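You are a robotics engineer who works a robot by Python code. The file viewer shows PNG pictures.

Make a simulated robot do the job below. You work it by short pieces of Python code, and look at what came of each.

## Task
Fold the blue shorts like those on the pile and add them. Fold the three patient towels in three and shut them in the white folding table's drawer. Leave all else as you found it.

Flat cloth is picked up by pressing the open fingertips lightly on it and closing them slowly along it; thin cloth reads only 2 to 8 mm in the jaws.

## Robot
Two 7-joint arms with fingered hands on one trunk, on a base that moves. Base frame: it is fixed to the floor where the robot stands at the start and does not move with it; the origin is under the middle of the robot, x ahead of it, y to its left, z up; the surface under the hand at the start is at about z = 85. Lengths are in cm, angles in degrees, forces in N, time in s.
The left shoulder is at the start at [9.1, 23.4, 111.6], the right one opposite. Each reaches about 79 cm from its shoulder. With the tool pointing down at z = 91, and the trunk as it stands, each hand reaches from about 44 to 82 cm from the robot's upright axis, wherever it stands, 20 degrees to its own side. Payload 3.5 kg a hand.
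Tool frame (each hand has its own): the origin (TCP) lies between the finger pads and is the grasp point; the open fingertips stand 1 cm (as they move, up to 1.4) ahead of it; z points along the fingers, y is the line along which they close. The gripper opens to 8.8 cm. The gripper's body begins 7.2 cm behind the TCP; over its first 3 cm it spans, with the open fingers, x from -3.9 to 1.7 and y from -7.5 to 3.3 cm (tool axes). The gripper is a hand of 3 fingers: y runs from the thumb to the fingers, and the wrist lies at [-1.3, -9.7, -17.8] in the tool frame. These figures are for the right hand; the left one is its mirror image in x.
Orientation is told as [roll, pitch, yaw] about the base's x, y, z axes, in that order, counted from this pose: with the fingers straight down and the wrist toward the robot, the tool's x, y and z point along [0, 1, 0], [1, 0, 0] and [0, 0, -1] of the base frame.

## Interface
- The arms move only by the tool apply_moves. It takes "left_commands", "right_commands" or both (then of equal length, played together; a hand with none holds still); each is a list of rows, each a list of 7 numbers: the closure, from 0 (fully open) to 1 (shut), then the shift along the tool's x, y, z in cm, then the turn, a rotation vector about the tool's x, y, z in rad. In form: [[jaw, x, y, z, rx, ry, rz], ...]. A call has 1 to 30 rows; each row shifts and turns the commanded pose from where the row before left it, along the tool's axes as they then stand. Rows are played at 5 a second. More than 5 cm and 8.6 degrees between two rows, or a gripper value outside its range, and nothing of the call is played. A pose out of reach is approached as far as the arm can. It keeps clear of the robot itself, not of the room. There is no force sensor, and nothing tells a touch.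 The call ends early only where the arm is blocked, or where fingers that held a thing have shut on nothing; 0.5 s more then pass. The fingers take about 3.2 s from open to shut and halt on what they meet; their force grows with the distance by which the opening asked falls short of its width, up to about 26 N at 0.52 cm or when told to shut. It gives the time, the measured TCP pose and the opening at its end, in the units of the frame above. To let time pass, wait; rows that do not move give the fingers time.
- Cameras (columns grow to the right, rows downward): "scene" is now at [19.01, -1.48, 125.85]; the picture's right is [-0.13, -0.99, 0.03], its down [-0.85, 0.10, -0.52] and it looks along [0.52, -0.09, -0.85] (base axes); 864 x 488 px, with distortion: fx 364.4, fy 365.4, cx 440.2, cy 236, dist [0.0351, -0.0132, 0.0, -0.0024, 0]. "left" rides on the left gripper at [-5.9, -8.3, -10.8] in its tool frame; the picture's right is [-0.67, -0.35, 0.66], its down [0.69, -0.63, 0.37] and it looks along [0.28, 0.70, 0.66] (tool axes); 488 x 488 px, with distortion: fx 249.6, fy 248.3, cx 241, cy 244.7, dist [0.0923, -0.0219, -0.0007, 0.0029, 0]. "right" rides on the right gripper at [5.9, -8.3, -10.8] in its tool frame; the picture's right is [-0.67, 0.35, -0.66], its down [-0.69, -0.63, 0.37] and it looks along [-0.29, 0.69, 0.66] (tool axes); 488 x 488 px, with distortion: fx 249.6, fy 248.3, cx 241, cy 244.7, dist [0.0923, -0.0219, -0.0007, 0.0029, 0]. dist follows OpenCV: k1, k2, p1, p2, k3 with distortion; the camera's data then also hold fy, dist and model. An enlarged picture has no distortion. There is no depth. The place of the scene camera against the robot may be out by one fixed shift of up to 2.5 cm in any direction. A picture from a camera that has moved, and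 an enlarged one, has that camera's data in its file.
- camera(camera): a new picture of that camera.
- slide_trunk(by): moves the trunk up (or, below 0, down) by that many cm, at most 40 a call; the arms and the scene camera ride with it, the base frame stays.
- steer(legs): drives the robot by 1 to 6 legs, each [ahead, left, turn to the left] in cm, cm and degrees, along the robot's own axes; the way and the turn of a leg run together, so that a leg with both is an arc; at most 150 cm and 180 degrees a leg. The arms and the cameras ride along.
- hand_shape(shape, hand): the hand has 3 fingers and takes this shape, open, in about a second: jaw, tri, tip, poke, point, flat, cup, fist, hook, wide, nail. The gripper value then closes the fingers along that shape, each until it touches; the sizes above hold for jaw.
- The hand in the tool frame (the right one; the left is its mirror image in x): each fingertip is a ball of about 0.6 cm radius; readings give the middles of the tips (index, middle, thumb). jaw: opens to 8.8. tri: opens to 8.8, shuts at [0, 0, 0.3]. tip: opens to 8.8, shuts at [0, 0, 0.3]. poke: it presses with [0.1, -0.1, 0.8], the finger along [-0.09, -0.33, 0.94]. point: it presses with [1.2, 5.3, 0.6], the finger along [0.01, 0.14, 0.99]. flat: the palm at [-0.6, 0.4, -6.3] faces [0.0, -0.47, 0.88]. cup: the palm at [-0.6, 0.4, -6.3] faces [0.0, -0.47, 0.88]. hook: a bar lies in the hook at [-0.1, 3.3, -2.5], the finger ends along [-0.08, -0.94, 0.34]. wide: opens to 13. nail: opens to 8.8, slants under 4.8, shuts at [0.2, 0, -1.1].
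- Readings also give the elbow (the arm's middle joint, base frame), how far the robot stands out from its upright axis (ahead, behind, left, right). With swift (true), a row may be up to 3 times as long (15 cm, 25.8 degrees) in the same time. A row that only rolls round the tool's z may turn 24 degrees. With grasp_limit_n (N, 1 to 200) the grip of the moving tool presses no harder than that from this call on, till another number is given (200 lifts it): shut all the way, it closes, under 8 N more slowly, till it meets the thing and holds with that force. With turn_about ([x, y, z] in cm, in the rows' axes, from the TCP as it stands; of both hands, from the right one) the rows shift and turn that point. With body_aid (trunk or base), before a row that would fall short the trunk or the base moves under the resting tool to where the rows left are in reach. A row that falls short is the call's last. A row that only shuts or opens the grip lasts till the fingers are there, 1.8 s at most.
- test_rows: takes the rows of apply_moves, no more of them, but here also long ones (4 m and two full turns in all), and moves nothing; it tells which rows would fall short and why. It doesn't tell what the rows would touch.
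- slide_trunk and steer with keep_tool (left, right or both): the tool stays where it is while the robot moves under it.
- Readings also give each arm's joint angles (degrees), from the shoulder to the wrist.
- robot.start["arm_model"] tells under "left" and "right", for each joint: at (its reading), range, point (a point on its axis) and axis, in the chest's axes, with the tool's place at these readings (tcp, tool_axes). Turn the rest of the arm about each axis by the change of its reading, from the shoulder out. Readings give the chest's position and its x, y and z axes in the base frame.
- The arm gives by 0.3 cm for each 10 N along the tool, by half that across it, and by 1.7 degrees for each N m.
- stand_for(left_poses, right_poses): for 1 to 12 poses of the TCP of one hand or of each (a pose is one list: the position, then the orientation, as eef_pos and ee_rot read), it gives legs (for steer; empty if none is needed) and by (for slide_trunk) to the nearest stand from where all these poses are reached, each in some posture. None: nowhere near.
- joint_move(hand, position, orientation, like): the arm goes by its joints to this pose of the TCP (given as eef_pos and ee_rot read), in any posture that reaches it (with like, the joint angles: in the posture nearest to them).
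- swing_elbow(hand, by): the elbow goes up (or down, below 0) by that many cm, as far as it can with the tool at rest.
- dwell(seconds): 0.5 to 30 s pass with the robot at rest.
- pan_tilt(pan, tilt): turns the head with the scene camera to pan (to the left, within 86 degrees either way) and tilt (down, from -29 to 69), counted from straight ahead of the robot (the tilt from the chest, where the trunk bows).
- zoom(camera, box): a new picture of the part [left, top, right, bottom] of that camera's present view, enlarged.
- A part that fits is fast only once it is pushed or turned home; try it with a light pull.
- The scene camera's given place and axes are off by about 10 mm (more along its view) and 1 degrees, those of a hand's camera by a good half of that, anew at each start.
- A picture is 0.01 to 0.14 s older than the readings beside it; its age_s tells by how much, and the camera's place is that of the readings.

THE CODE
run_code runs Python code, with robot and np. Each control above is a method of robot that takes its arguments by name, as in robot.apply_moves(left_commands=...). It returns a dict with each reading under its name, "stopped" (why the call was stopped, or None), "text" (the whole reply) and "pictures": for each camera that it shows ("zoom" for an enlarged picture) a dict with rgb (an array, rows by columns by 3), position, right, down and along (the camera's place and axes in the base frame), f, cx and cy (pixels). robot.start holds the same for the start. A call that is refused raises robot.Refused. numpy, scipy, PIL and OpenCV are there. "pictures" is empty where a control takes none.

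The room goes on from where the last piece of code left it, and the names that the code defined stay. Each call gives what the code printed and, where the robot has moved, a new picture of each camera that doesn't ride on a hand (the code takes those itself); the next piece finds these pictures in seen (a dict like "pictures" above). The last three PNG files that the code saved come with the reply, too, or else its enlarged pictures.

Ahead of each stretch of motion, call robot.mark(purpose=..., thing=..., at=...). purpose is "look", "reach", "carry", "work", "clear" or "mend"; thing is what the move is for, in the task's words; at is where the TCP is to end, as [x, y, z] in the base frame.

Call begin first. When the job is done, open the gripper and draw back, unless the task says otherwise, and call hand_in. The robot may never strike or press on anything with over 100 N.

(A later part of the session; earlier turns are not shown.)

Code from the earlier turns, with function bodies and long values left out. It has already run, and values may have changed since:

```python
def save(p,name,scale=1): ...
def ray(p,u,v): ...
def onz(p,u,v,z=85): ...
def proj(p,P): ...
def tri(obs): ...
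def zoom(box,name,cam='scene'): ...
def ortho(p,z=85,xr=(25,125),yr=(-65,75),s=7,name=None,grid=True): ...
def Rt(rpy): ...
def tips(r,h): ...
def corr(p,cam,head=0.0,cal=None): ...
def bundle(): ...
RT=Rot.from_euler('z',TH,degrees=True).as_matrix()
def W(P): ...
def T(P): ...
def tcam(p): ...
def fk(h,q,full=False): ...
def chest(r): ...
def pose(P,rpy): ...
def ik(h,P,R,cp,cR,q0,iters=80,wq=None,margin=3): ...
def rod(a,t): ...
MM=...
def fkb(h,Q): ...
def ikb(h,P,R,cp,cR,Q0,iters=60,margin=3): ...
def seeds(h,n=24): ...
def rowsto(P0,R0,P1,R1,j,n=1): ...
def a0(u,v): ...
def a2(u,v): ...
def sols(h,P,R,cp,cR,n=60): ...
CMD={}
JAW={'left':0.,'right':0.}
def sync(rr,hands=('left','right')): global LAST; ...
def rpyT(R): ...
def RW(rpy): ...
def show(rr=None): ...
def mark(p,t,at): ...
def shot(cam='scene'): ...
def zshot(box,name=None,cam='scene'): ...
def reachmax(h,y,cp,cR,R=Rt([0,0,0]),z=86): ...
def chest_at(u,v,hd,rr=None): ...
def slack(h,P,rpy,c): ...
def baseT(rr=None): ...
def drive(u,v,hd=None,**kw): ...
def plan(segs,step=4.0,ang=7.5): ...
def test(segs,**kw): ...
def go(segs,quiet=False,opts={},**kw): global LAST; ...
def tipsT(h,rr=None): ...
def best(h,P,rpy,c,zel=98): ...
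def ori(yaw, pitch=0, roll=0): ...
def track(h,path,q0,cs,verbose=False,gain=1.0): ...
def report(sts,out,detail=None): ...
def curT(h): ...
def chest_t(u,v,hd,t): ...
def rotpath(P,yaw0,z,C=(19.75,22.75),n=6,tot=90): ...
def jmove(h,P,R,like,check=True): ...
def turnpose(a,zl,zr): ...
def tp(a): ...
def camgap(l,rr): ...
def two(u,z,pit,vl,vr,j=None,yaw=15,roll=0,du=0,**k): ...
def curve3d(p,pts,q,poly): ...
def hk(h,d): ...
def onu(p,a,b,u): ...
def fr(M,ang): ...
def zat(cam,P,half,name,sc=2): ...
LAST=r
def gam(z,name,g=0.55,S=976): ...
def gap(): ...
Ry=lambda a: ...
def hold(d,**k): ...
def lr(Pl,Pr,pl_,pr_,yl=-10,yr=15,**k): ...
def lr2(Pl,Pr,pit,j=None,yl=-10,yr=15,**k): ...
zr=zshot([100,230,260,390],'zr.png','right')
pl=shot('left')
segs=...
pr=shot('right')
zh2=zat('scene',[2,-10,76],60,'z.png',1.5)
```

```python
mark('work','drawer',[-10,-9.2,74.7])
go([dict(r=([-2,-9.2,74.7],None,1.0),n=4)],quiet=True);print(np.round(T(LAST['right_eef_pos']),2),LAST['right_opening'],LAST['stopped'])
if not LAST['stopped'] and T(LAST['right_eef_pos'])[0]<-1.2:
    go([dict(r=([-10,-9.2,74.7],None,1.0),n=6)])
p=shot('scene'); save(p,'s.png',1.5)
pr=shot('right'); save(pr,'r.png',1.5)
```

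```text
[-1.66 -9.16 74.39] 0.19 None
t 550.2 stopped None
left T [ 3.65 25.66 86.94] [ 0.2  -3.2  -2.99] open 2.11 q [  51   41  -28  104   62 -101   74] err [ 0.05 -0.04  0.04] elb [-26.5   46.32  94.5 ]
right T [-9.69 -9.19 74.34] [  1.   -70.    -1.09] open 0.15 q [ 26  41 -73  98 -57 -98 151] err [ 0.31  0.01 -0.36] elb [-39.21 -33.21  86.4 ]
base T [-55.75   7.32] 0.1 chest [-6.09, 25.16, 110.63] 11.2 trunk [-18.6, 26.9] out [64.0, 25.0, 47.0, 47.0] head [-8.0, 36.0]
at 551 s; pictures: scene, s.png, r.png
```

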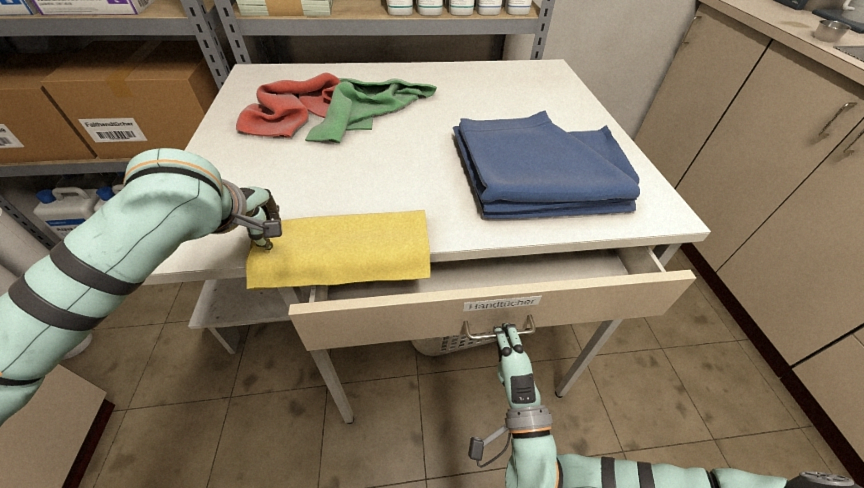

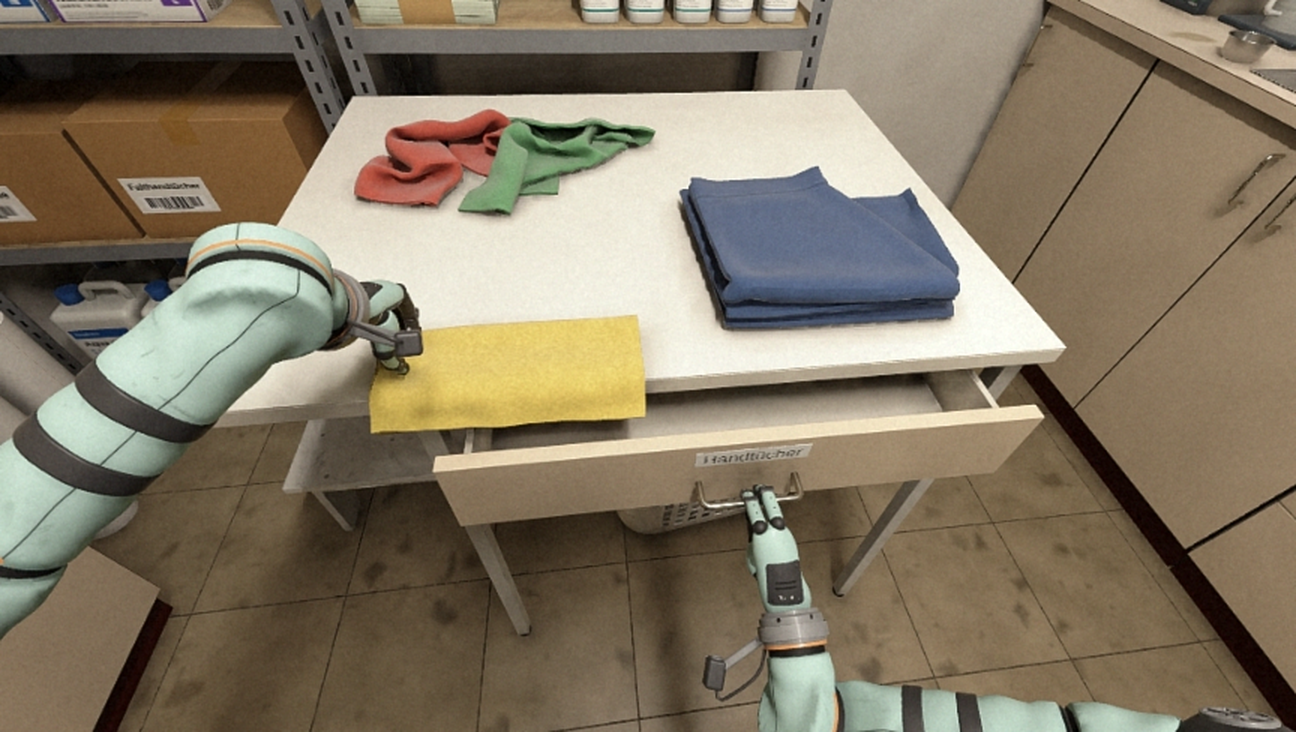

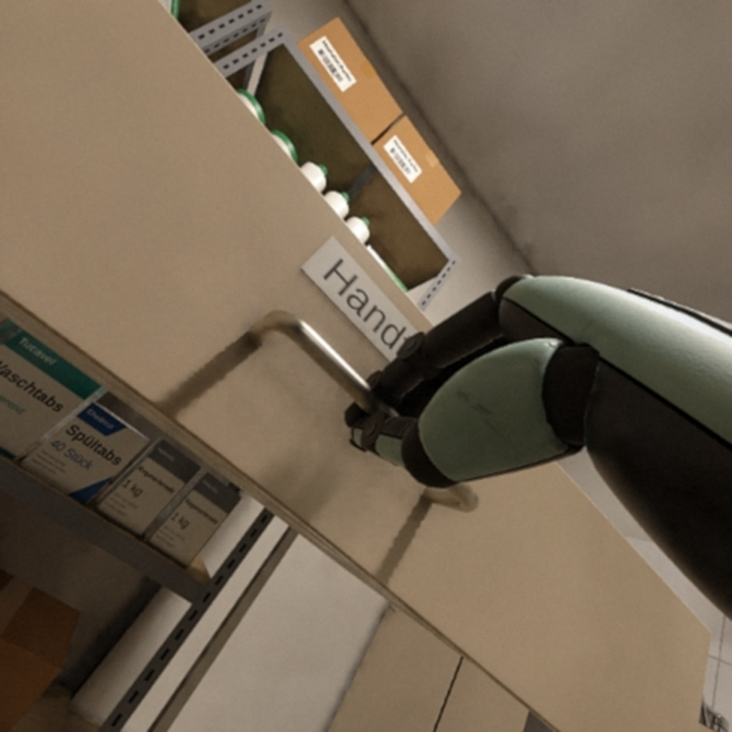

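```python
mark('clear','yellow patient towel',[0,25.7,93])
go([dict(l=([3.6,25.7,89.5],ori(-3,-3),0.62),n=2),dict(l=([1,25.7,93],ori(-5,-25),0.45),n=3)],quiet=True)
mark('work','drawer',[-28,-9.2,74.5])
rr=robot.steer(legs=[[-18.,0.,0.]]);show(rr);sync(rr,['left'])
p=shot('scene'); save(p,'s.png',1.5)
pr=shot('right'); save(pr,'r.png',1.5)
print(rr['text'][:500])
```

```text
t 555.1 stopped None
left T [-16.66  25.63  92.88] [  0.2  -25.    -5.09] open 4.74 q [ 42  46 -25 124  42 -92  75] err [-17.66  -0.07  -0.12] elb [-48.37  49.5   93.1 ]
right T [-27.5   -9.19  74.29] [  0.9  -70.2   -1.09] open 0.0 q [ 26  41 -73  98 -57 -98 151] err [-17.5    0.01  -0.41] elb [-57.12 -33.12  86.3 ]
base T [-73.53   7.65] 0.2 chest [-23.06, 30.29, 110.62] 11.2 trunk [-18.6, 26.9] out [61.0, 26.0, 50.0, 47.0] head [-8.0, 36.0]
time: 555.1
left_eef_pos: [33.5, 32.14, 92.88]
left_ee_rot: [0.2, -25.0, -22.0]
left_opening: 4.74
left_shape: jaw
left_fingertips: [[-0.45, 3.03, 0.46], [1.01, 3.07, 0.29], [0.03, -3.1, 0.19]]
left_joint angles: [42.0, 45.8, -25.0, 124.0, 42.5, -91.6, 75.4]
left_elbow: [10.1, 64.2, 93.1]
right_eef_pos: [13.0, 1.98, 74.29]
right_ee_rot: [0.9, -70.2, -18.0]
right_opening: 0.0
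right_shape: jaw
right_fingertips: [[0.56, 0.07, 0.14], [-0.99, 0.21, 0.06], [-0.19, 0.01, -0.03]]
right_joint angles: [25
at 555 s; pictures: scene, s.png, r.png
```

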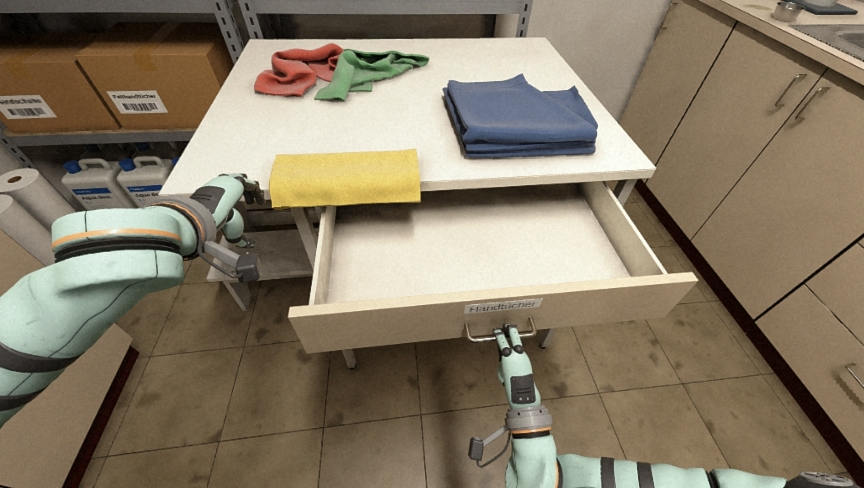

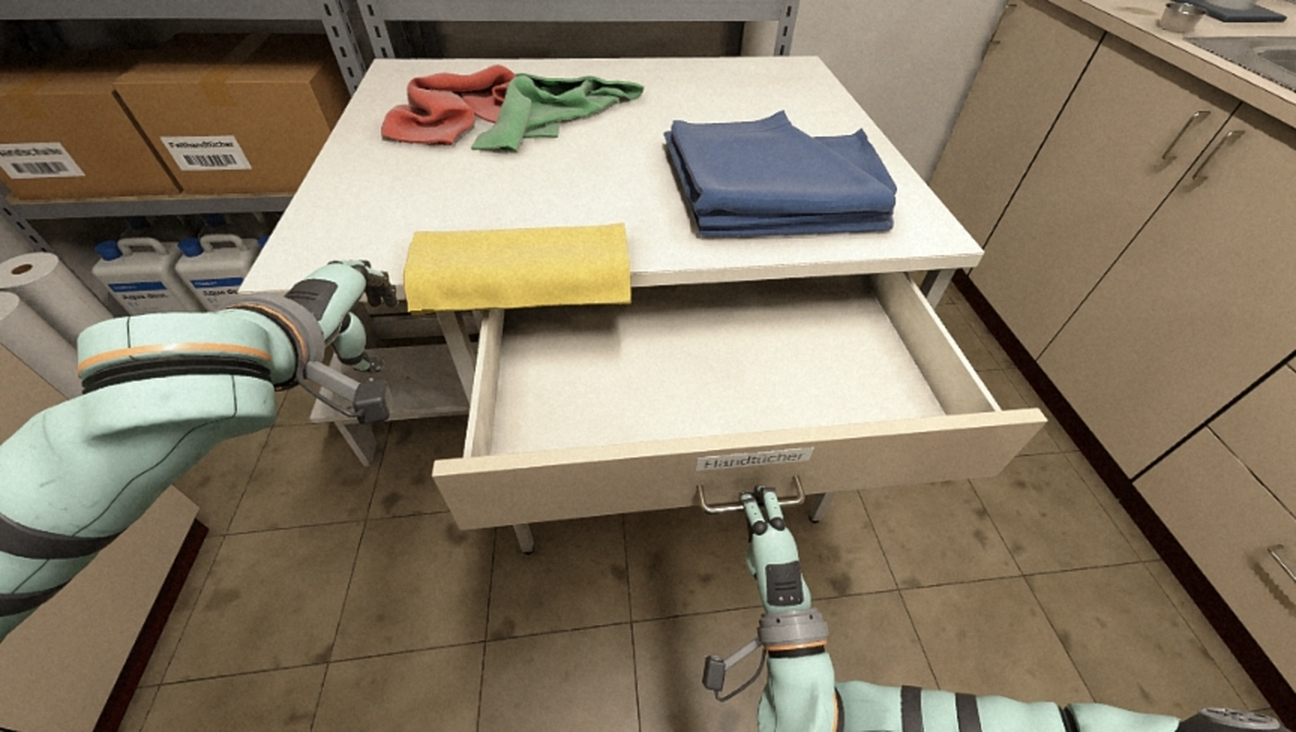

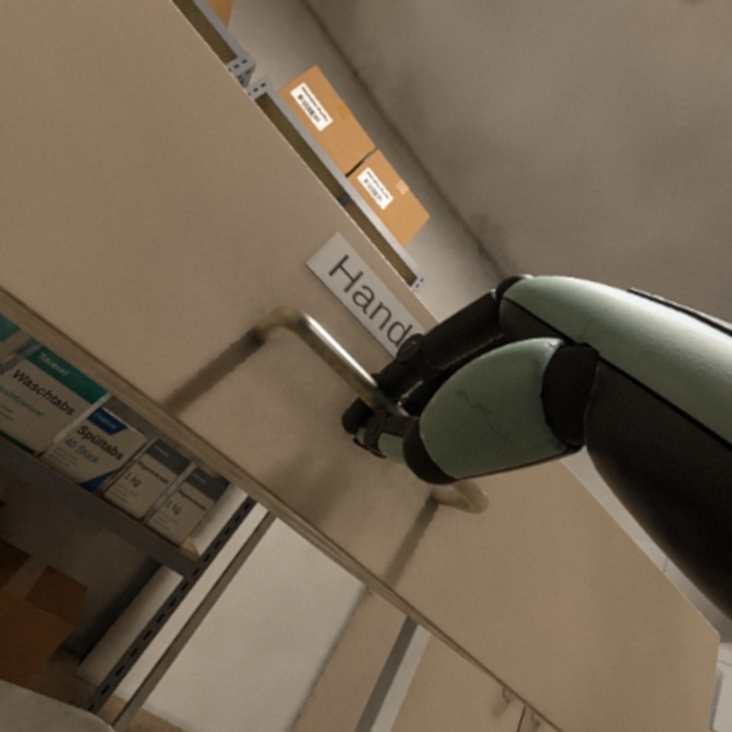

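```python
sync(LAST);CMD['right']=(W([-27.8,-9.19,74.6]),RT@ori(0,-70));JAW['right']=1.0
zd1=zshot([520,150,720,320],None);save(zd1,'z1.png',1.5)
zd2=zshot([260,180,460,360],None);save(zd2,'z2.png',1.5)
print(zd1['rgb'].shape,zd2['rgb'].shape)
pl=shot('left'); save(pl,'l.png',1.5)
```

```text
(486, 864, 3) (486, 864, 3)
at 555 s; pictures: z1.png, z2.png, l.png
```

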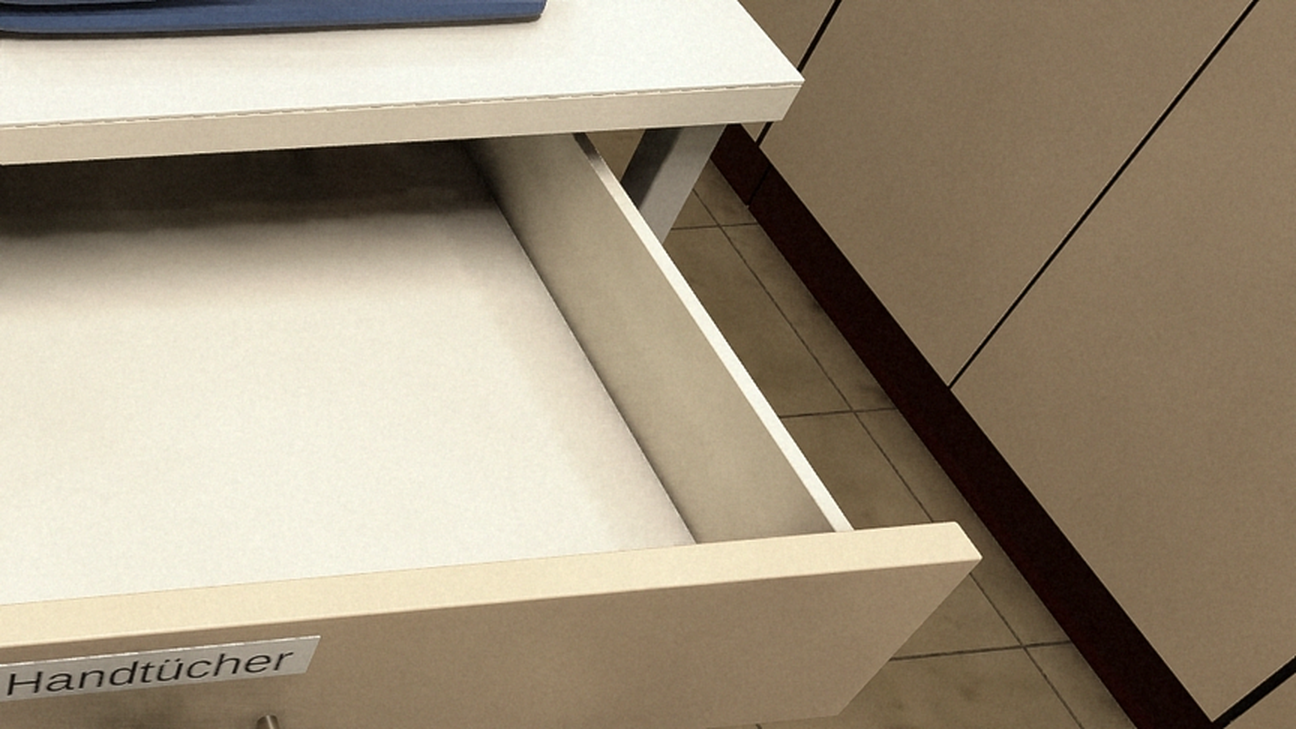

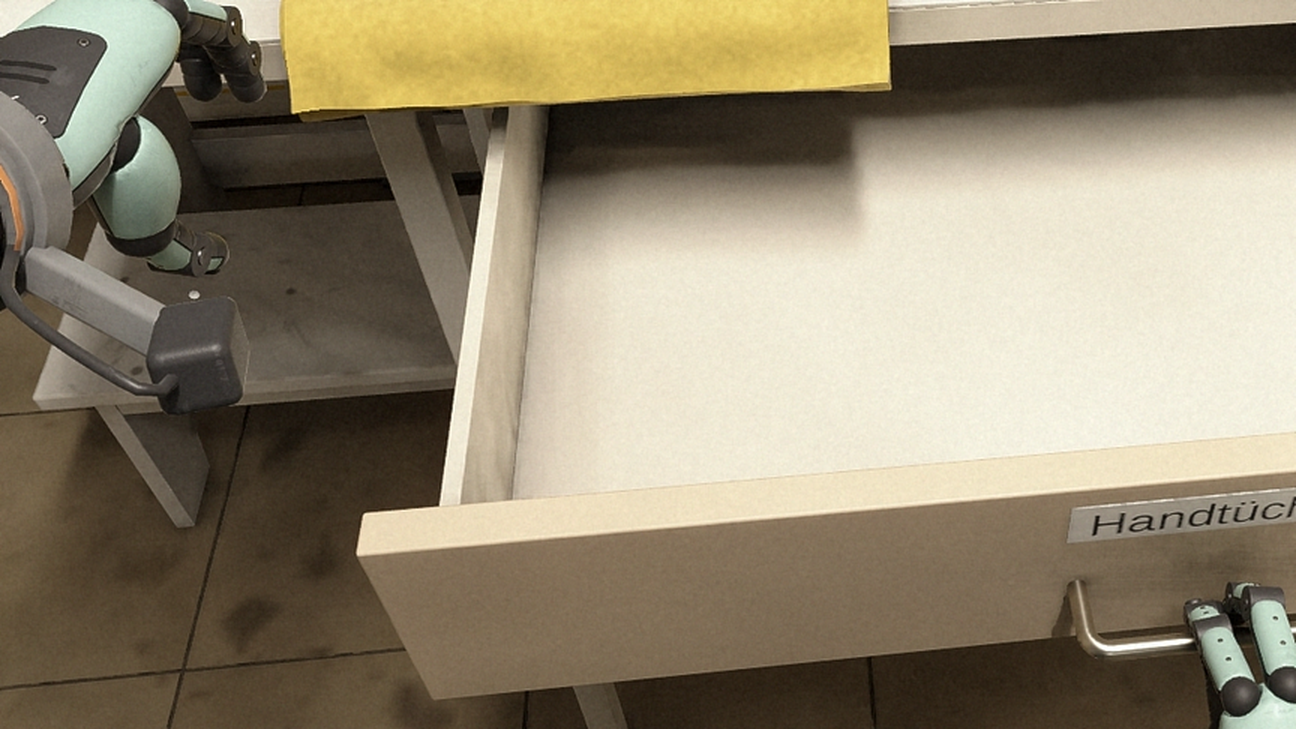

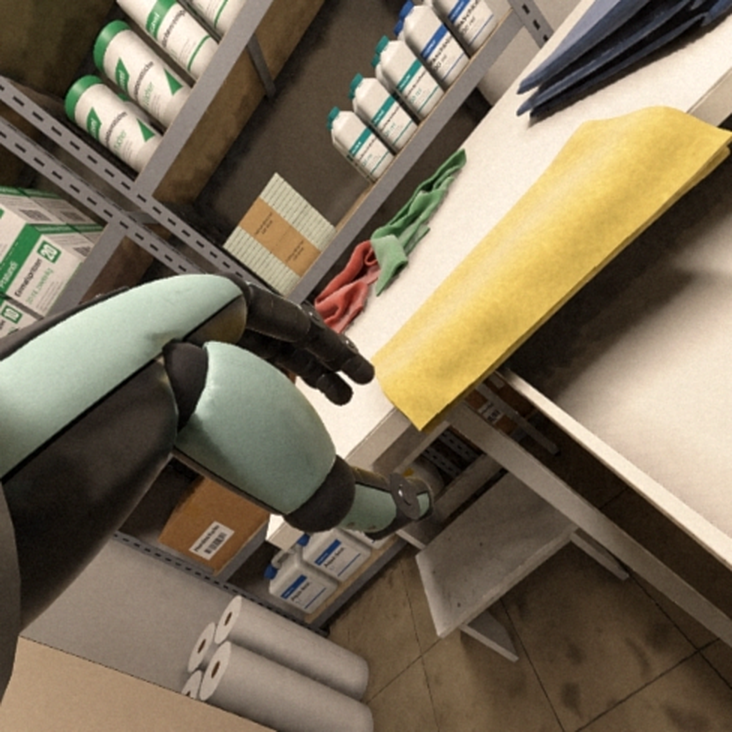

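```python
def onu(p,a,b,u):
    o,r=ray(p,a,b);return o+r*(u-o[0])/r[0]
def onv(p,a,b,v):
    o,r=ray(p,a,b);return o+r*(v-o[1])/r[1]
print('front TL',np.round(onu(zd2,358/1.5,555/1.5,-25.3),1),'BL',np.round(onu(zd2,432/1.5,698/1.5,-25.3),1),'TR',np.round(onu(zd1,981/1.5,559/1.5,-25.3),1),'BR',np.round(onu(zd1,836/1.5,716/1.5,-25.3),1))
def line_from(obs):
    # line along u: solve v,z
    A=[];b=[]
    for p,a,c in obs:
        o,r=ray(p,a,c);n=np.cross(r,[1,0,0]);n/=np.linalg.norm(n);A.append(n[1:]);b.append(n[1:]@o[1:])
    return np.linalg.lstsq(np.array(A),np.array(b),rcond=None)[0]
print('left wall top inner',line_from([(zd2,462/1.5,500/1.5),(zd2,507/1.5,110/1.5),(pl,510/1.5,371/1.5),(pl,728/1.5,535/1.5)]))
for z in (79,80,81):
    print(z,np.round(onz(zd2,462/1.5,500/1.5,z),1),np.round(onz(zd2,507/1.5,110/1.5,z),1),np.round(onz(zd1,835/1.5,530/1.5,z),1),np.round(onz(zd1,585/1.5,152/1.5,z),1))
for z in (69,70,71,72):
    print(z,np.round(onz(zd2,513/1.5,497/1.5,z),1),np.round(onz(zd2,545/1.5,160/1.5,z),1),np.round(onz(zd1,696/1.5,542/1.5,z),1),np.round(onz(zd1,468/1.5,145/1.5,z),1))
print('table corner',np.round(onz(zd1,804/1.5,81/1.5,85),1))
print('yellow L corner',tri([(zd2,293/1.5,113/1.5),(pl,421/1.5,430/1.5)]))
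print('yellow R corner',tri([(zd2,889/1.5,84/1.5),(pl,731/1.5,132/1.5)]))
```

```text
front TL [-25.3  22.8  81.6] BL [-25.3  22.8  70.1] TR [-25.3 -41.5  81.3] BR [-25.3 -41.6  69.6]
left wall top inner [19.97 79.56]
79 [-21.7  20.1  79. ] [ 0.4 20.2 79. ] [-21.9 -38.6  79. ] [  1.9 -38.7  79. ]
80 [-22.3  19.8  80. ] [-0.7 19.9 80. ] [-22.6 -37.7  80. ] [  0.8 -37.8  80. ]
81 [-23.   19.5  81. ] [-1.8 19.6 81. ] [-23.2 -36.8  81. ] [ -0.4 -36.9  81. ]
69 [-15.2  20.6  69. ] [ 7.1 20.6 69. ] [-15.3 -40.4  69. ] [ 14.5 -40.7  69. ]
70 [-15.8  20.3  70. ] [ 6.1 20.3 70. ] [-16.  -39.6  70. ] [ 13.3 -39.9  70. ]
71 [-16.5  20.1  71. ] [ 5.  20.1 71. ] [-16.6 -38.8  71. ] [ 12.2 -39.1  71. ]
72 [-17.1  19.8  72. ] [ 4.  19.8 72. ] [-17.3 -38.1  72. ] [ 11.  -38.3  72. ]
table corner [ -0.8 -46.1  85. ]
yellow L corner (array([-4.61, 27.77, 84.13]), [np.float64(0.010963191518946381), np.float64(0.010963191518952925)])
yellow R corner (array([-4.34,  2.06, 83.77]), [np.float64(0.23242081034938608), np.float64(0.23242081034938292)])
at 555 s; pictures: none, as the robot has not moved
```

```python
print(MM['right']['rg'].T)
for pit in (-70,-60,-50):
    test([dict(r=([-38,-9.2,74.5],ori(0,pit),1.0),n=6)])
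```

```text
[[ -66.  -23. -147.    2. -164. -164. -172.]
 [ 170.  147.  147.  144.  164.  164.  172.]]
6 rows: right hand would fall short: row 4, 5, 6 (row 4: the arm would meet the robot's body; short by 0.6 cm and 0.0 degrees; the last pose is in reach with the trunk moved by -5.0 cm; with body_aid the robot looks for a place from which the rows are in reach)
6 rows: every row is in reach
6 rows: every row is in reach
at 555 s; pictures: scene
```

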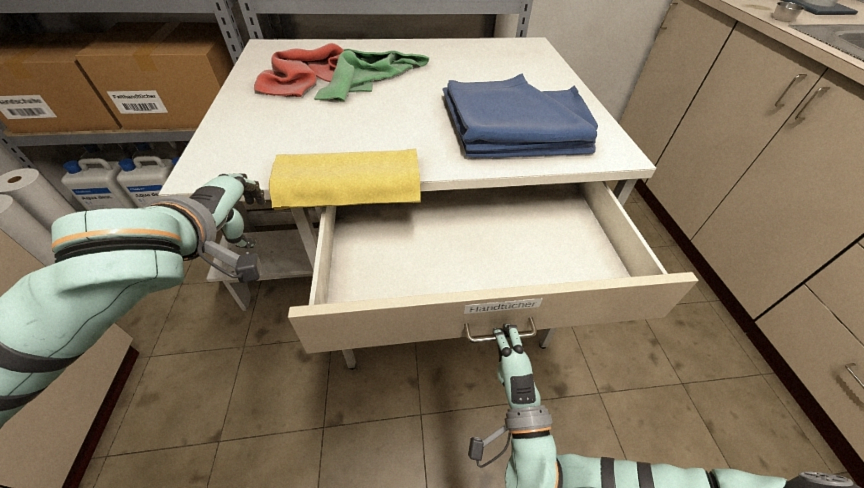

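```python
mark('work','drawer',[-37.8,-9.2,74.2])
for k in range(1,6):
    uu=-27.8-2*k
    rr=go([dict(r=([uu,-9.2,74.55-0.06*k],ori(0,-70+3*k),1.0),n=2)],quiet=True)
    e=T(rr['right_eef_pos'])-T(CMD['right'][0]);print(uu,np.round(e,2),rr['right_opening'],rr['stopped'])
    if rr['stopped'] or e[0]>0.62: break
show()
p=shot('scene'); save(p,'s.png',1.5)
```

```text
-29.8 [ 0.45  0.02 -0.32] 0.0 None
-31.8 [ 0.48 -0.01 -0.35] 0.0 None
-33.8 [ 0.47 -0.   -0.34] 0.0 None
-35.8 [ 0.45  0.02 -0.34] 0.0 None
-37.8 [ 0.51  0.03 -0.35] 0.0 None
t 559.1 stopped None
left T [-16.7   25.63  92.9 ] [  0.2  -25.    -5.09] open 4.74 q [ 42  46 -25 124  42 -92  75] err [-0.04 -0.    0.02] elb [-48.37  49.5   93.1 ]
right T [-37.29  -9.17  73.9 ] [  1.   -55.4   -0.79] open 0.0 q [ 15  47 -77 118 -51 -99 139] err [ 0.51  0.03 -0.35] elb [-62.49 -36.42  87.4 ]
base T [-73.52   7.65] 0.2 chest [-23.16, 30.32, 110.6] 11.2 trunk [-18.6, 26.9] out [61.0, 26.0, 50.0, 50.0] head [-8.0, 36.0]
at 559 s; pictures: scene, s.png
```

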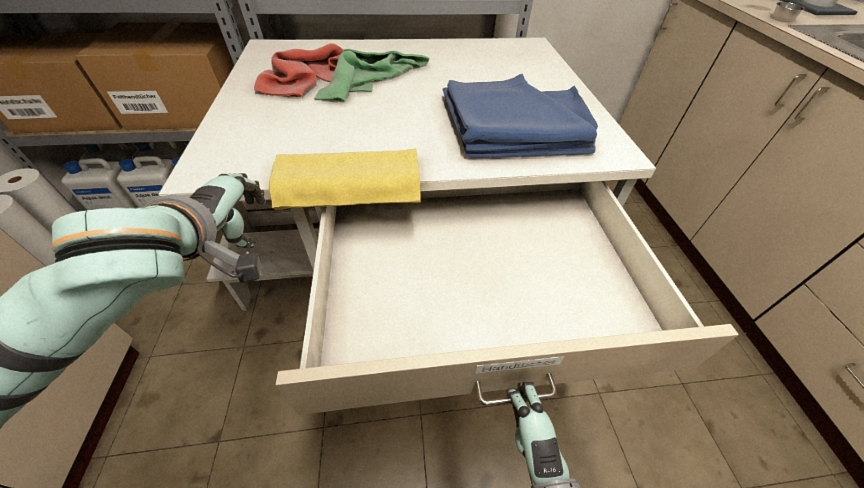

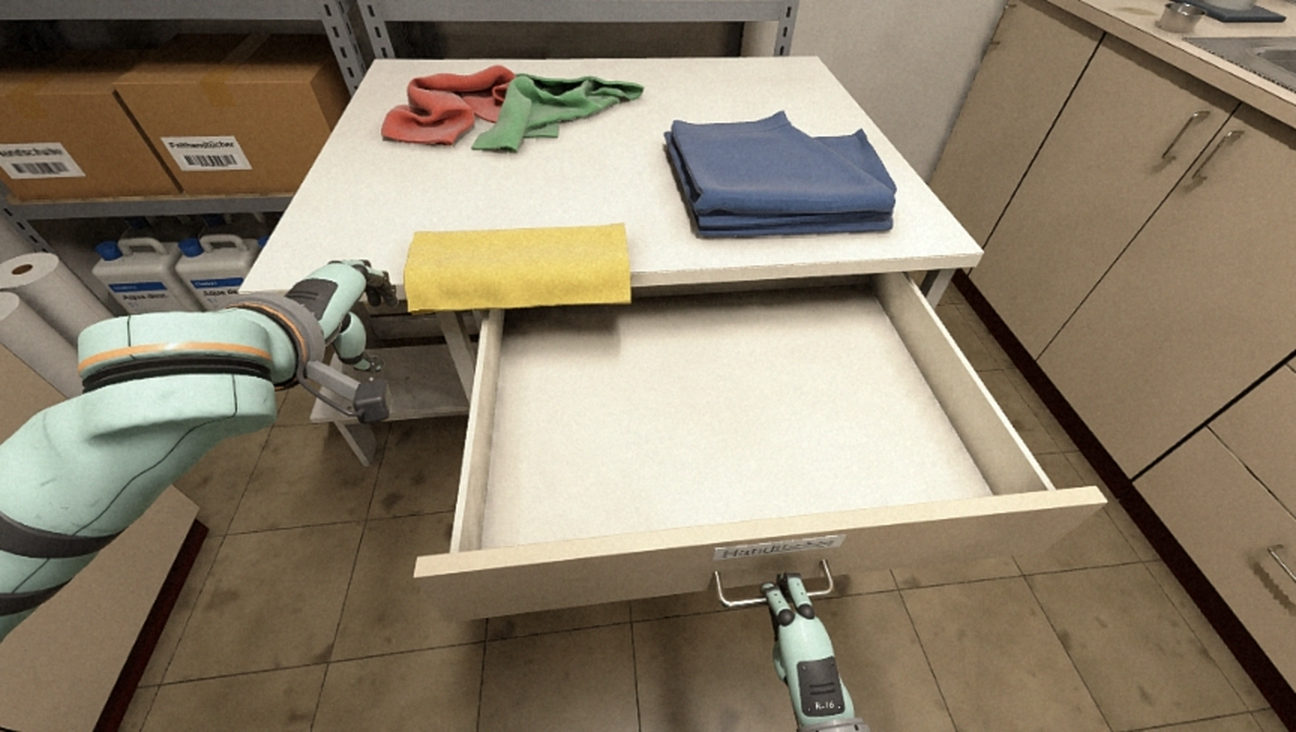

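```python
print('back wall',np.round(onz(p,750/1.5,289/1.5,71.5),1))
mark('clear','drawer handle',[-39.5,-9.2,86])
segs=[dict(r=([-38.0,-9.2,74.4],None,0.72),n=5),dict(r=([-40.3,-9.2,76],ori(0,-50),0.5),n=3),dict(r=([-40,-9,87],ori(5,-30),0.3),n=4)]
segs2=[dict(r=([-30,-5,92],ori(10,-35),0.1),l=([-14,25.6,91],ori(-8,-42),0.2)),dict(r=([-11,4.2,89],ori(10,-56),0.05),l=([-11,25.6,89],ori(-10,-56),0.05))]
q0=LAST['right_joint angles']
path=[(T(CMD['right'][0]),ori(0,-55))]+[(s['r'][0],ori(0,-55) if s['r'][1] is None else s['r'][1]) for s in segs+segs2]+[([-2,4.2,84.8],ori(10,-58))]
out=track('right',path,q0,[chest(LAST)])
for o in out: print(np.round(o[0],1),np.round(o[1]),np.round(o[2][0]),np.round(o[3][0]))
test(segs+segs2)
```

```text
back wall [ 10.  -18.6  71.5]
[0.] [25.] [ 14.  47. -76. 119. -52. -97. 137.] [-63. -37.  87.]
[0.] [25.] [ 13.  47. -74. 119. -53. -96. 136.] [-64. -37.  87.]
[0.] [16.] [ 10.  50. -74. 128. -49. -96. 129.] [-65. -38.  88.]
[14.8] [1.] [  10.   59.  -52.  143.   -0. -103.  101.] [-64. -41.  92.]
[13.1] [1.] [  30.   45.  -40.  143.   19. -100.   89.] [-54. -35.  89.]
[0.4] [1.] [ 49.  29. -53.  99. -24. -64. 102.] [-45. -26.  90.]
[0.] [45.] [ 58.  22. -56.  67. -43. -49. 121.] [-41. -21.  92.]
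21 rows: right hand would fall short: row 11, 12 (row 11: joint 4 at its end (1 is at the shoulder); short by 2.6 cm and 5.0 degrees; another posture of the arm reaches the last pose; with body_aid the robot looks for a place from which the rows are in reach)
at 559 s; pictures: scene
```

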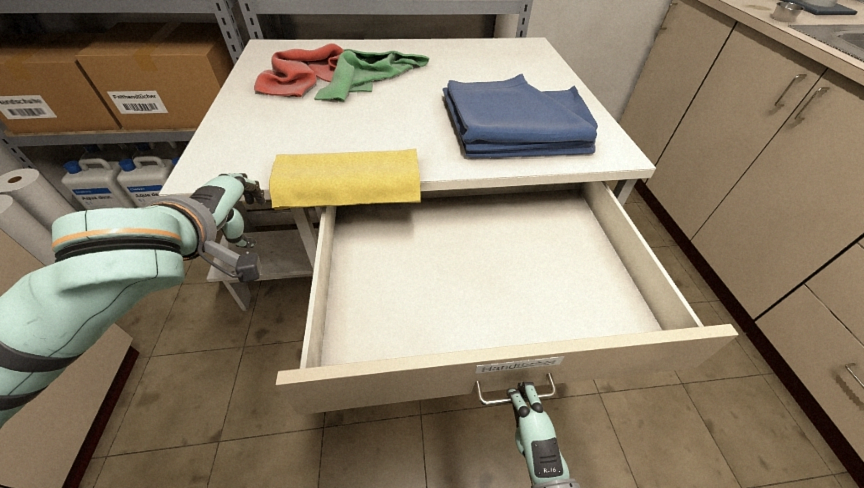

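```python
segs=[dict(r=([-38.0,-9.2,74.4],None,0.72),n=5),dict(r=([-40.0,-9.2,76],ori(0,-55),0.55),n=3),dict(r=([-39.5,-9,85.5],ori(-3,-57),0.6),n=4)]
segs2=[dict(r=([-29,-4,89],ori(0,-55),0.45),l=([-14,25.6,91],ori(-8,-42),0.2)),dict(r=([-11,4.2,89],ori(10,-56),0.05),l=([-11,25.6,89],ori(-10,-56),0.05),n=8)]
path=[(T(CMD['right'][0]),ori(0,-55))]+[(s['r'][0],ori(0,-55) if s['r'][1] is None else s['r'][1]) for s in segs+segs2]+[([-2,4.2,84.8],ori(10,-58))]
out=track('right',path,q0,[chest(LAST)])
for o in out: print(np.round(o[0],1),np.round(o[1]),np.round(o[2][0]),np.round(o[3][0]))
test(segs+segs2)
```

```text
[0.] [25.] [ 14.  47. -76. 119. -52. -97. 137.] [-63. -37.  87.]
[0.] [25.] [ 13.  47. -74. 119. -53. -96. 136.] [-64. -37.  87.]
[0.] [20.] [ 10.  48. -75. 124. -55. -97. 134.] [-65. -37.  88.]
[0.] [3.] [  10.   49.  -71.  141.  -49. -101.  118.] [-65. -37.  88.]
[0.] [3.] [ 26.  40. -59. 136. -27. -95. 104.] [-56. -33.  86.]
[0.] [12.] [ 53.  32. -58.  99. -22. -68. 108.] [-44. -26.  92.]
[0.] [46.] [ 61.  23. -61.  67. -40. -52. 125.] [-41. -21.  93.]
24 rows: every row is in reach
at 559 s; pictures: scene
```

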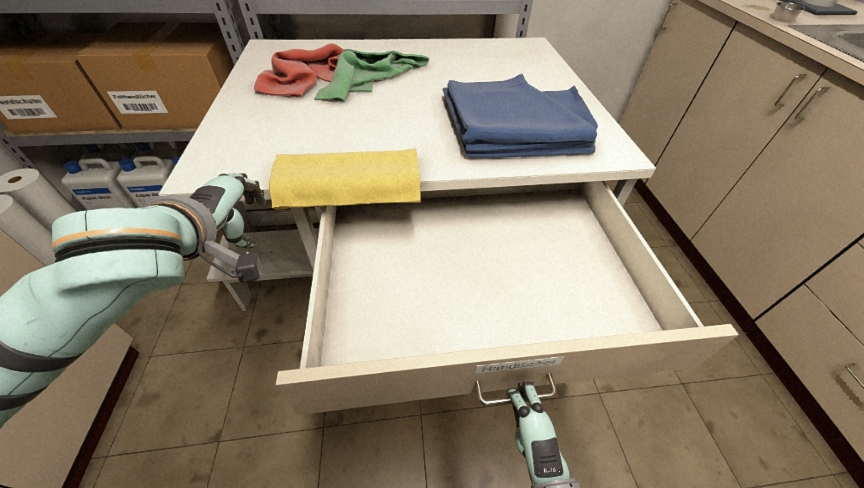

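```python
go(segs,quiet=True)
if not LAST['stopped']:
    mark('reach','yellow patient towel',[-2,4.2,85.5])
    go(segs2,opts=dict(grasp_limit_n=14))
p=shot('scene'); save(p,'s.png',1.5)
pl=shot('left'); save(pl,'l.png',1.5)
pr=shot('right'); save(pr,'r.png',1.5)
```

```text
t 566.5 stopped None
left T [-11.01  25.6   88.98] [ -0.2  -56.1   -9.79] open 8.43 q [ 28  36 -25 107 -24 -35  78] err [-0.01  0.   -0.02] elb [-54.2   46.68  86.6 ]
right T [-10.78   4.11  88.88] [  0.1  -56.1    9.61] open 8.06 q [ 57  34 -64  99 -19 -73 114] err [ 0.22 -0.09 -0.12] elb [-42.21 -26.81  93.6 ]
base T [-73.52   7.64] 0.2 chest [-23.13, 30.39, 110.58] 11.2 trunk [-18.6, 26.9] out [67.0, 26.0, 47.0, 41.0] head [-8.0, 36.0]
at 567 s; pictures: scene, s.png, l.png, r.png
```

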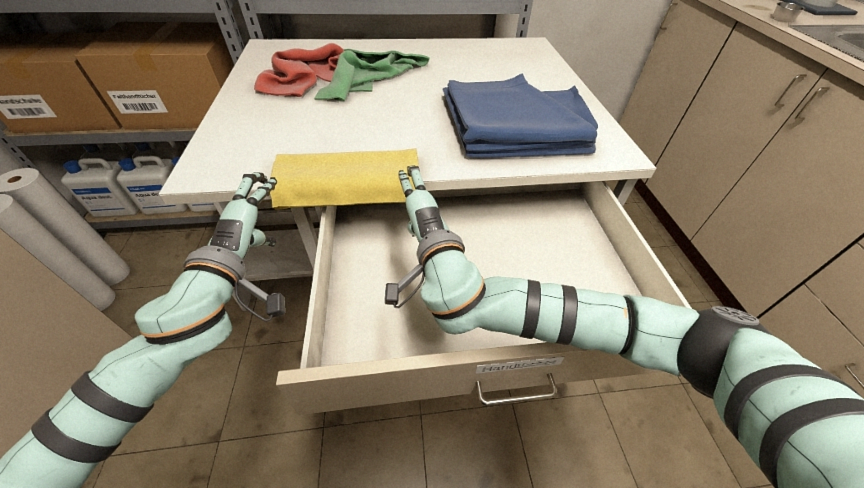

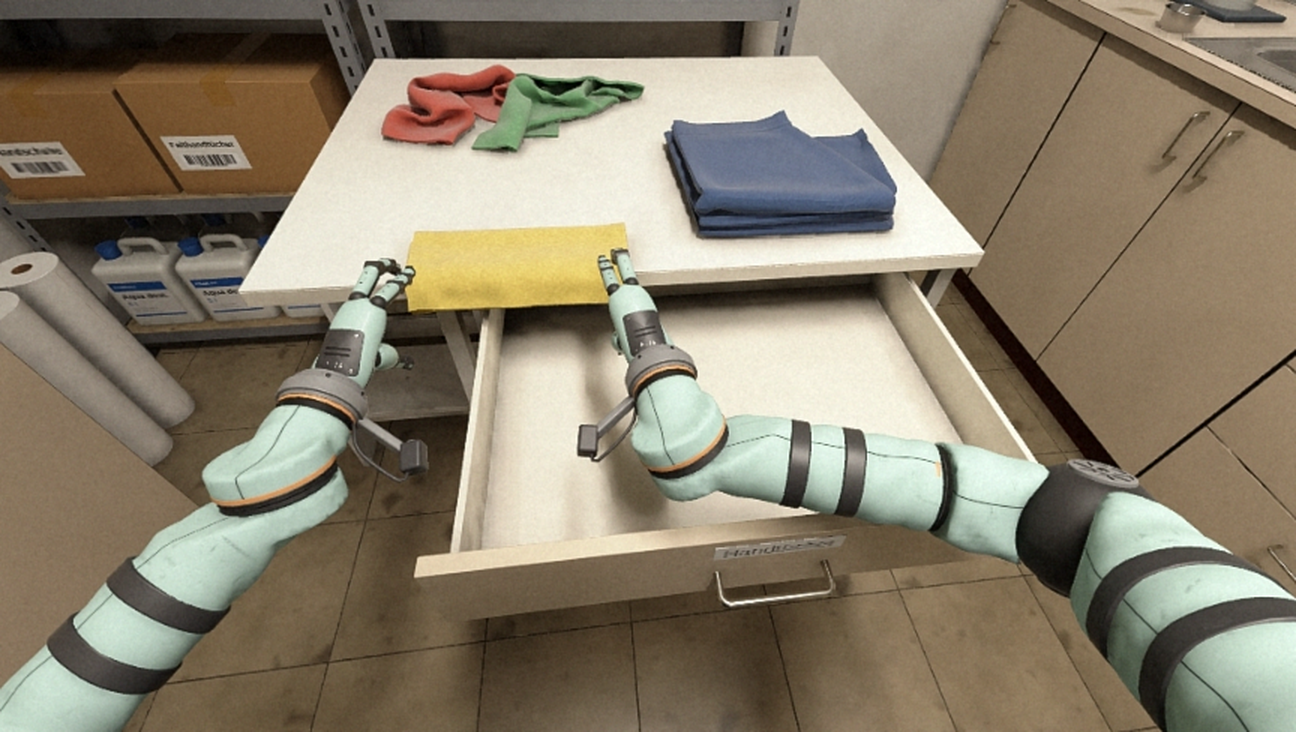

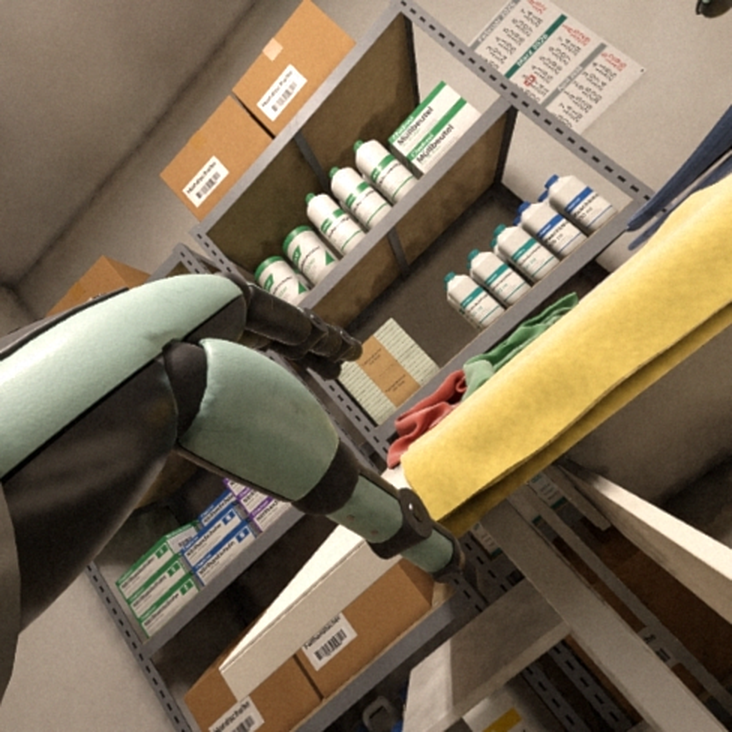

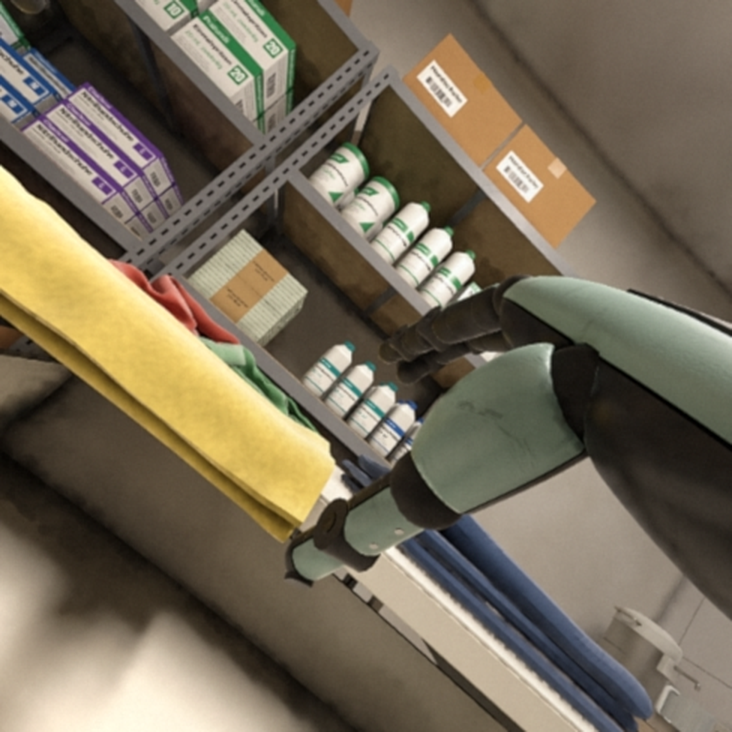

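```python
def line_v(obs):
    A=[];b=[]
    for p_,a,c in obs:
        o,r=ray(p_,a,c);n=np.cross(r,[0,1,0]);n/=np.linalg.norm(n);A.append(n[[0,2]]);b.append(n[[0,2]]@o[[0,2]])
    return np.round(np.linalg.lstsq(np.array(A),np.array(b),rcond=None)[0],2)
print('fold R',line_v([(pr,270/1.5,533/1.5),(zd2,870/1.5,90/1.5)]),'top edge R',line_v([(pr,280/1.5,510/1.5),(zd2,870/1.5,83/1.5)]))
print('fold L',line_v([(pl,470/1.5,530/1.5),(zd2,330/1.5,119/1.5)]),'top edge L',line_v([(pl,460/1.5,507/1.5),(zd2,330/1.5,111/1.5)]))
print('table bottom edge',line_v([(pr,520/1.5,718/1.5),(zd2,1100/1.5,35/1.5),(pl,240/1.5,699/1.5)]))
print('table corner L',np.round(onz(pl,221/1.5,667/1.5,85),1),np.round(onv(pl,221/1.5,667/1.5,46.4),1),np.round(onv(pl,239/1.5,699/1.5,46.4),1))
for n,(a,b) in dict(NL=(408,310),NR=(631,303),FL=(413,232),FR=(625,224)).items(): print(n,np.round(onz(p,a/1.5,b/1.5,84 if n[0]=='N' else 86.3),1))
```

```text
fold R [-3.23 82.17] top edge R [-4.29 83.56]
fold L [-2.81 82.04] top edge L [-3.85 83.45]
table bottom edge [-1.48 83.19]
table corner L [ 0.2 47.  85. ] [-0.4 46.4 85.1] [-0.5 46.4 82.9]
NL [-4.3 28.  84. ]
NR [-5.3  2.  84. ]
FL [ 8.  28.8 86.3]
FR [ 7.8  1.6 86.3]
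at 567 s; pictures: none, as the robot has not moved
```

```python
def yg(u,z,j,pit=-58,vl=25.4,vr=4.6,**k): return dict(l=([u,vl,z],ori(-10,pit),j),r=([u,vr,z],ori(10,pit),j),**k)
segs=[yg(-6.5,84.5,0.12,n=4),yg(0.2,84.4,0.12,n=5),yg(-0.3,86.2,0.3,n=4),yg(-1.3,87.5,0.5,n=4)]
if test(segs):
    go(segs)
    print(tipsT('left'),tipsT('right'))
    zat('scene',[-2,15,85],100,'z.png',1.5)
    pl=shot('left'); save(pl,'l.png',1.5)
    pr=shot('right'); save(pr,'r.png',1.5)
```

```text
17 rows: every row is in reach
t 571.1 stopped None
left T [-1.3  25.5  87.55] [  0.   -58.   -10.09] open 4.37 q [ 41  27 -22  79 -43 -18  86] err [-0.    0.1   0.05] elb [-47.86  41.29  87.8 ]
right T [-1.07  4.48 87.41] [  0.8  -58.     9.01] open 4.34 q [ 67  27 -67  70 -30 -57 126] err [ 0.23 -0.12 -0.09] elb [-38.97 -21.64  96.  ]
base T [-73.52   7.64] 0.1 chest [-23.11, 30.38, 110.68] 11.2 trunk [-18.6, 26.9] out [75.0, 26.0, 41.0, 36.0] head [-8.0, 36.0]
[[ 0.28 24.73 89.72]
 [ 0.56 26.16 89.67]
 [-2.6  25.76 85.02]] [[ 0.72  5.25 89.54]
 [ 0.71  3.84 89.69]
 [-2.25  4.37 84.76]]
at 571 s; pictures: scene, z.png, l.png, r.png
```

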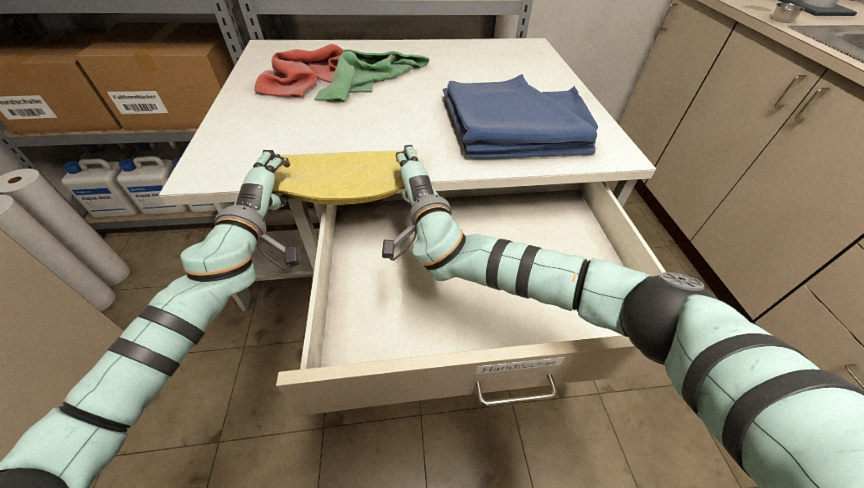

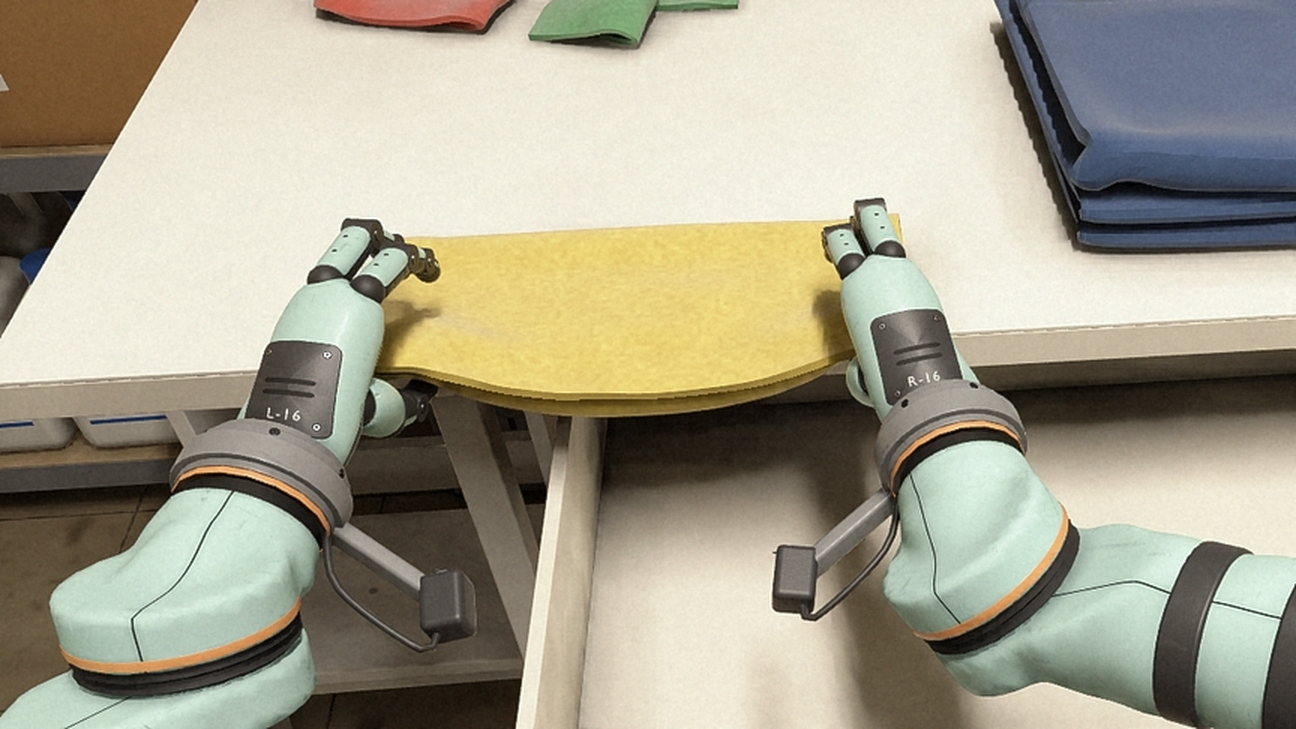

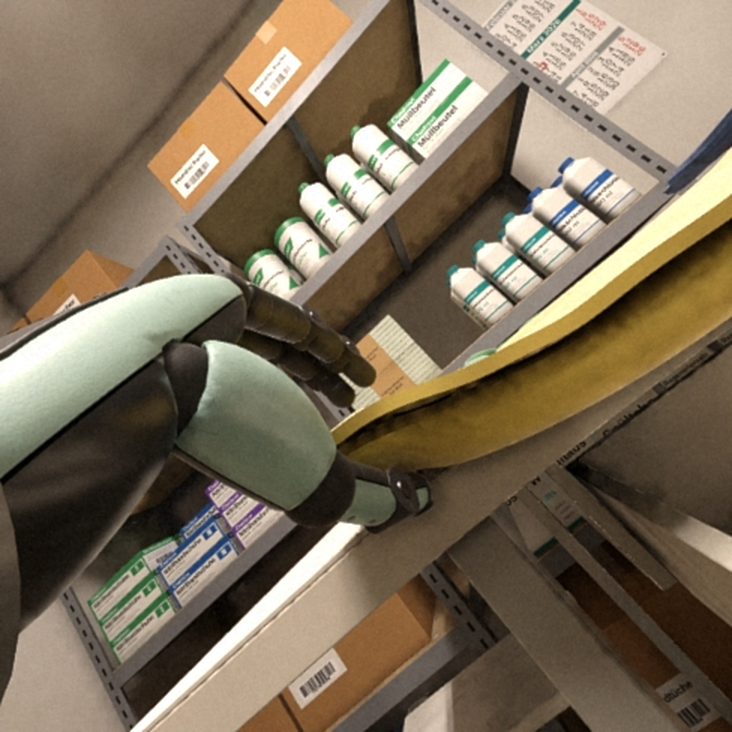

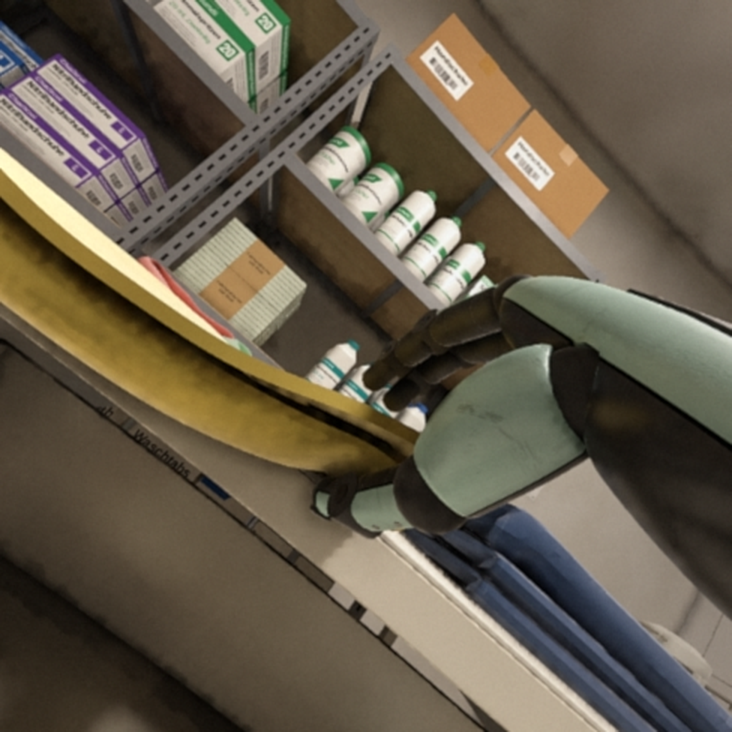

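```python
segs=[yg(-1.3,87.3,0.72,n=4),yg(-1.7,86.8,1.0,n=5),yg(-1.7,86.8,1.0,n=2)]
go(segs,opts=dict(grasp_limit_n=12))
print(tipsT('left'),tipsT('right'))
zat('scene',[-2,15,85],100,'z.png',1.5)
pl=shot('left'); save(pl,'l.png',1.5)
pr=shot('right'); save(pr,'r.png',1.5)
```

```text
t 574.8 stopped None
left T [-1.63 25.47 86.92] [ -0.1  -58.    -9.99] open 1.24 q [ 40  26 -21  79 -46 -17  86] err [0.07 0.07 0.12] elb [-48.38  40.93  87.3 ]
right T [-1.48  4.44 86.74] [  0.8  -58.     9.01] open 1.27 q [ 66  26 -67  70 -31 -57 127] err [ 0.22 -0.16 -0.06] elb [-39.26 -21.73  95.6 ]
base T [-73.52   7.64] 0.1 chest [-23.11, 30.38, 110.68] 11.2 trunk [-18.6, 26.9] out [74.0, 26.0, 41.0, 36.0] head [-8.0, 36.0]
[[-0.91 24.88 87.75]
 [-0.6  26.16 87.71]
 [-1.99 25.36 85.95]] [[-0.69  4.99 87.58]
 [-0.47  3.73 87.46]
 [-1.93  4.44 85.94]]
at 575 s; pictures: scene, z.png, l.png, r.png
```

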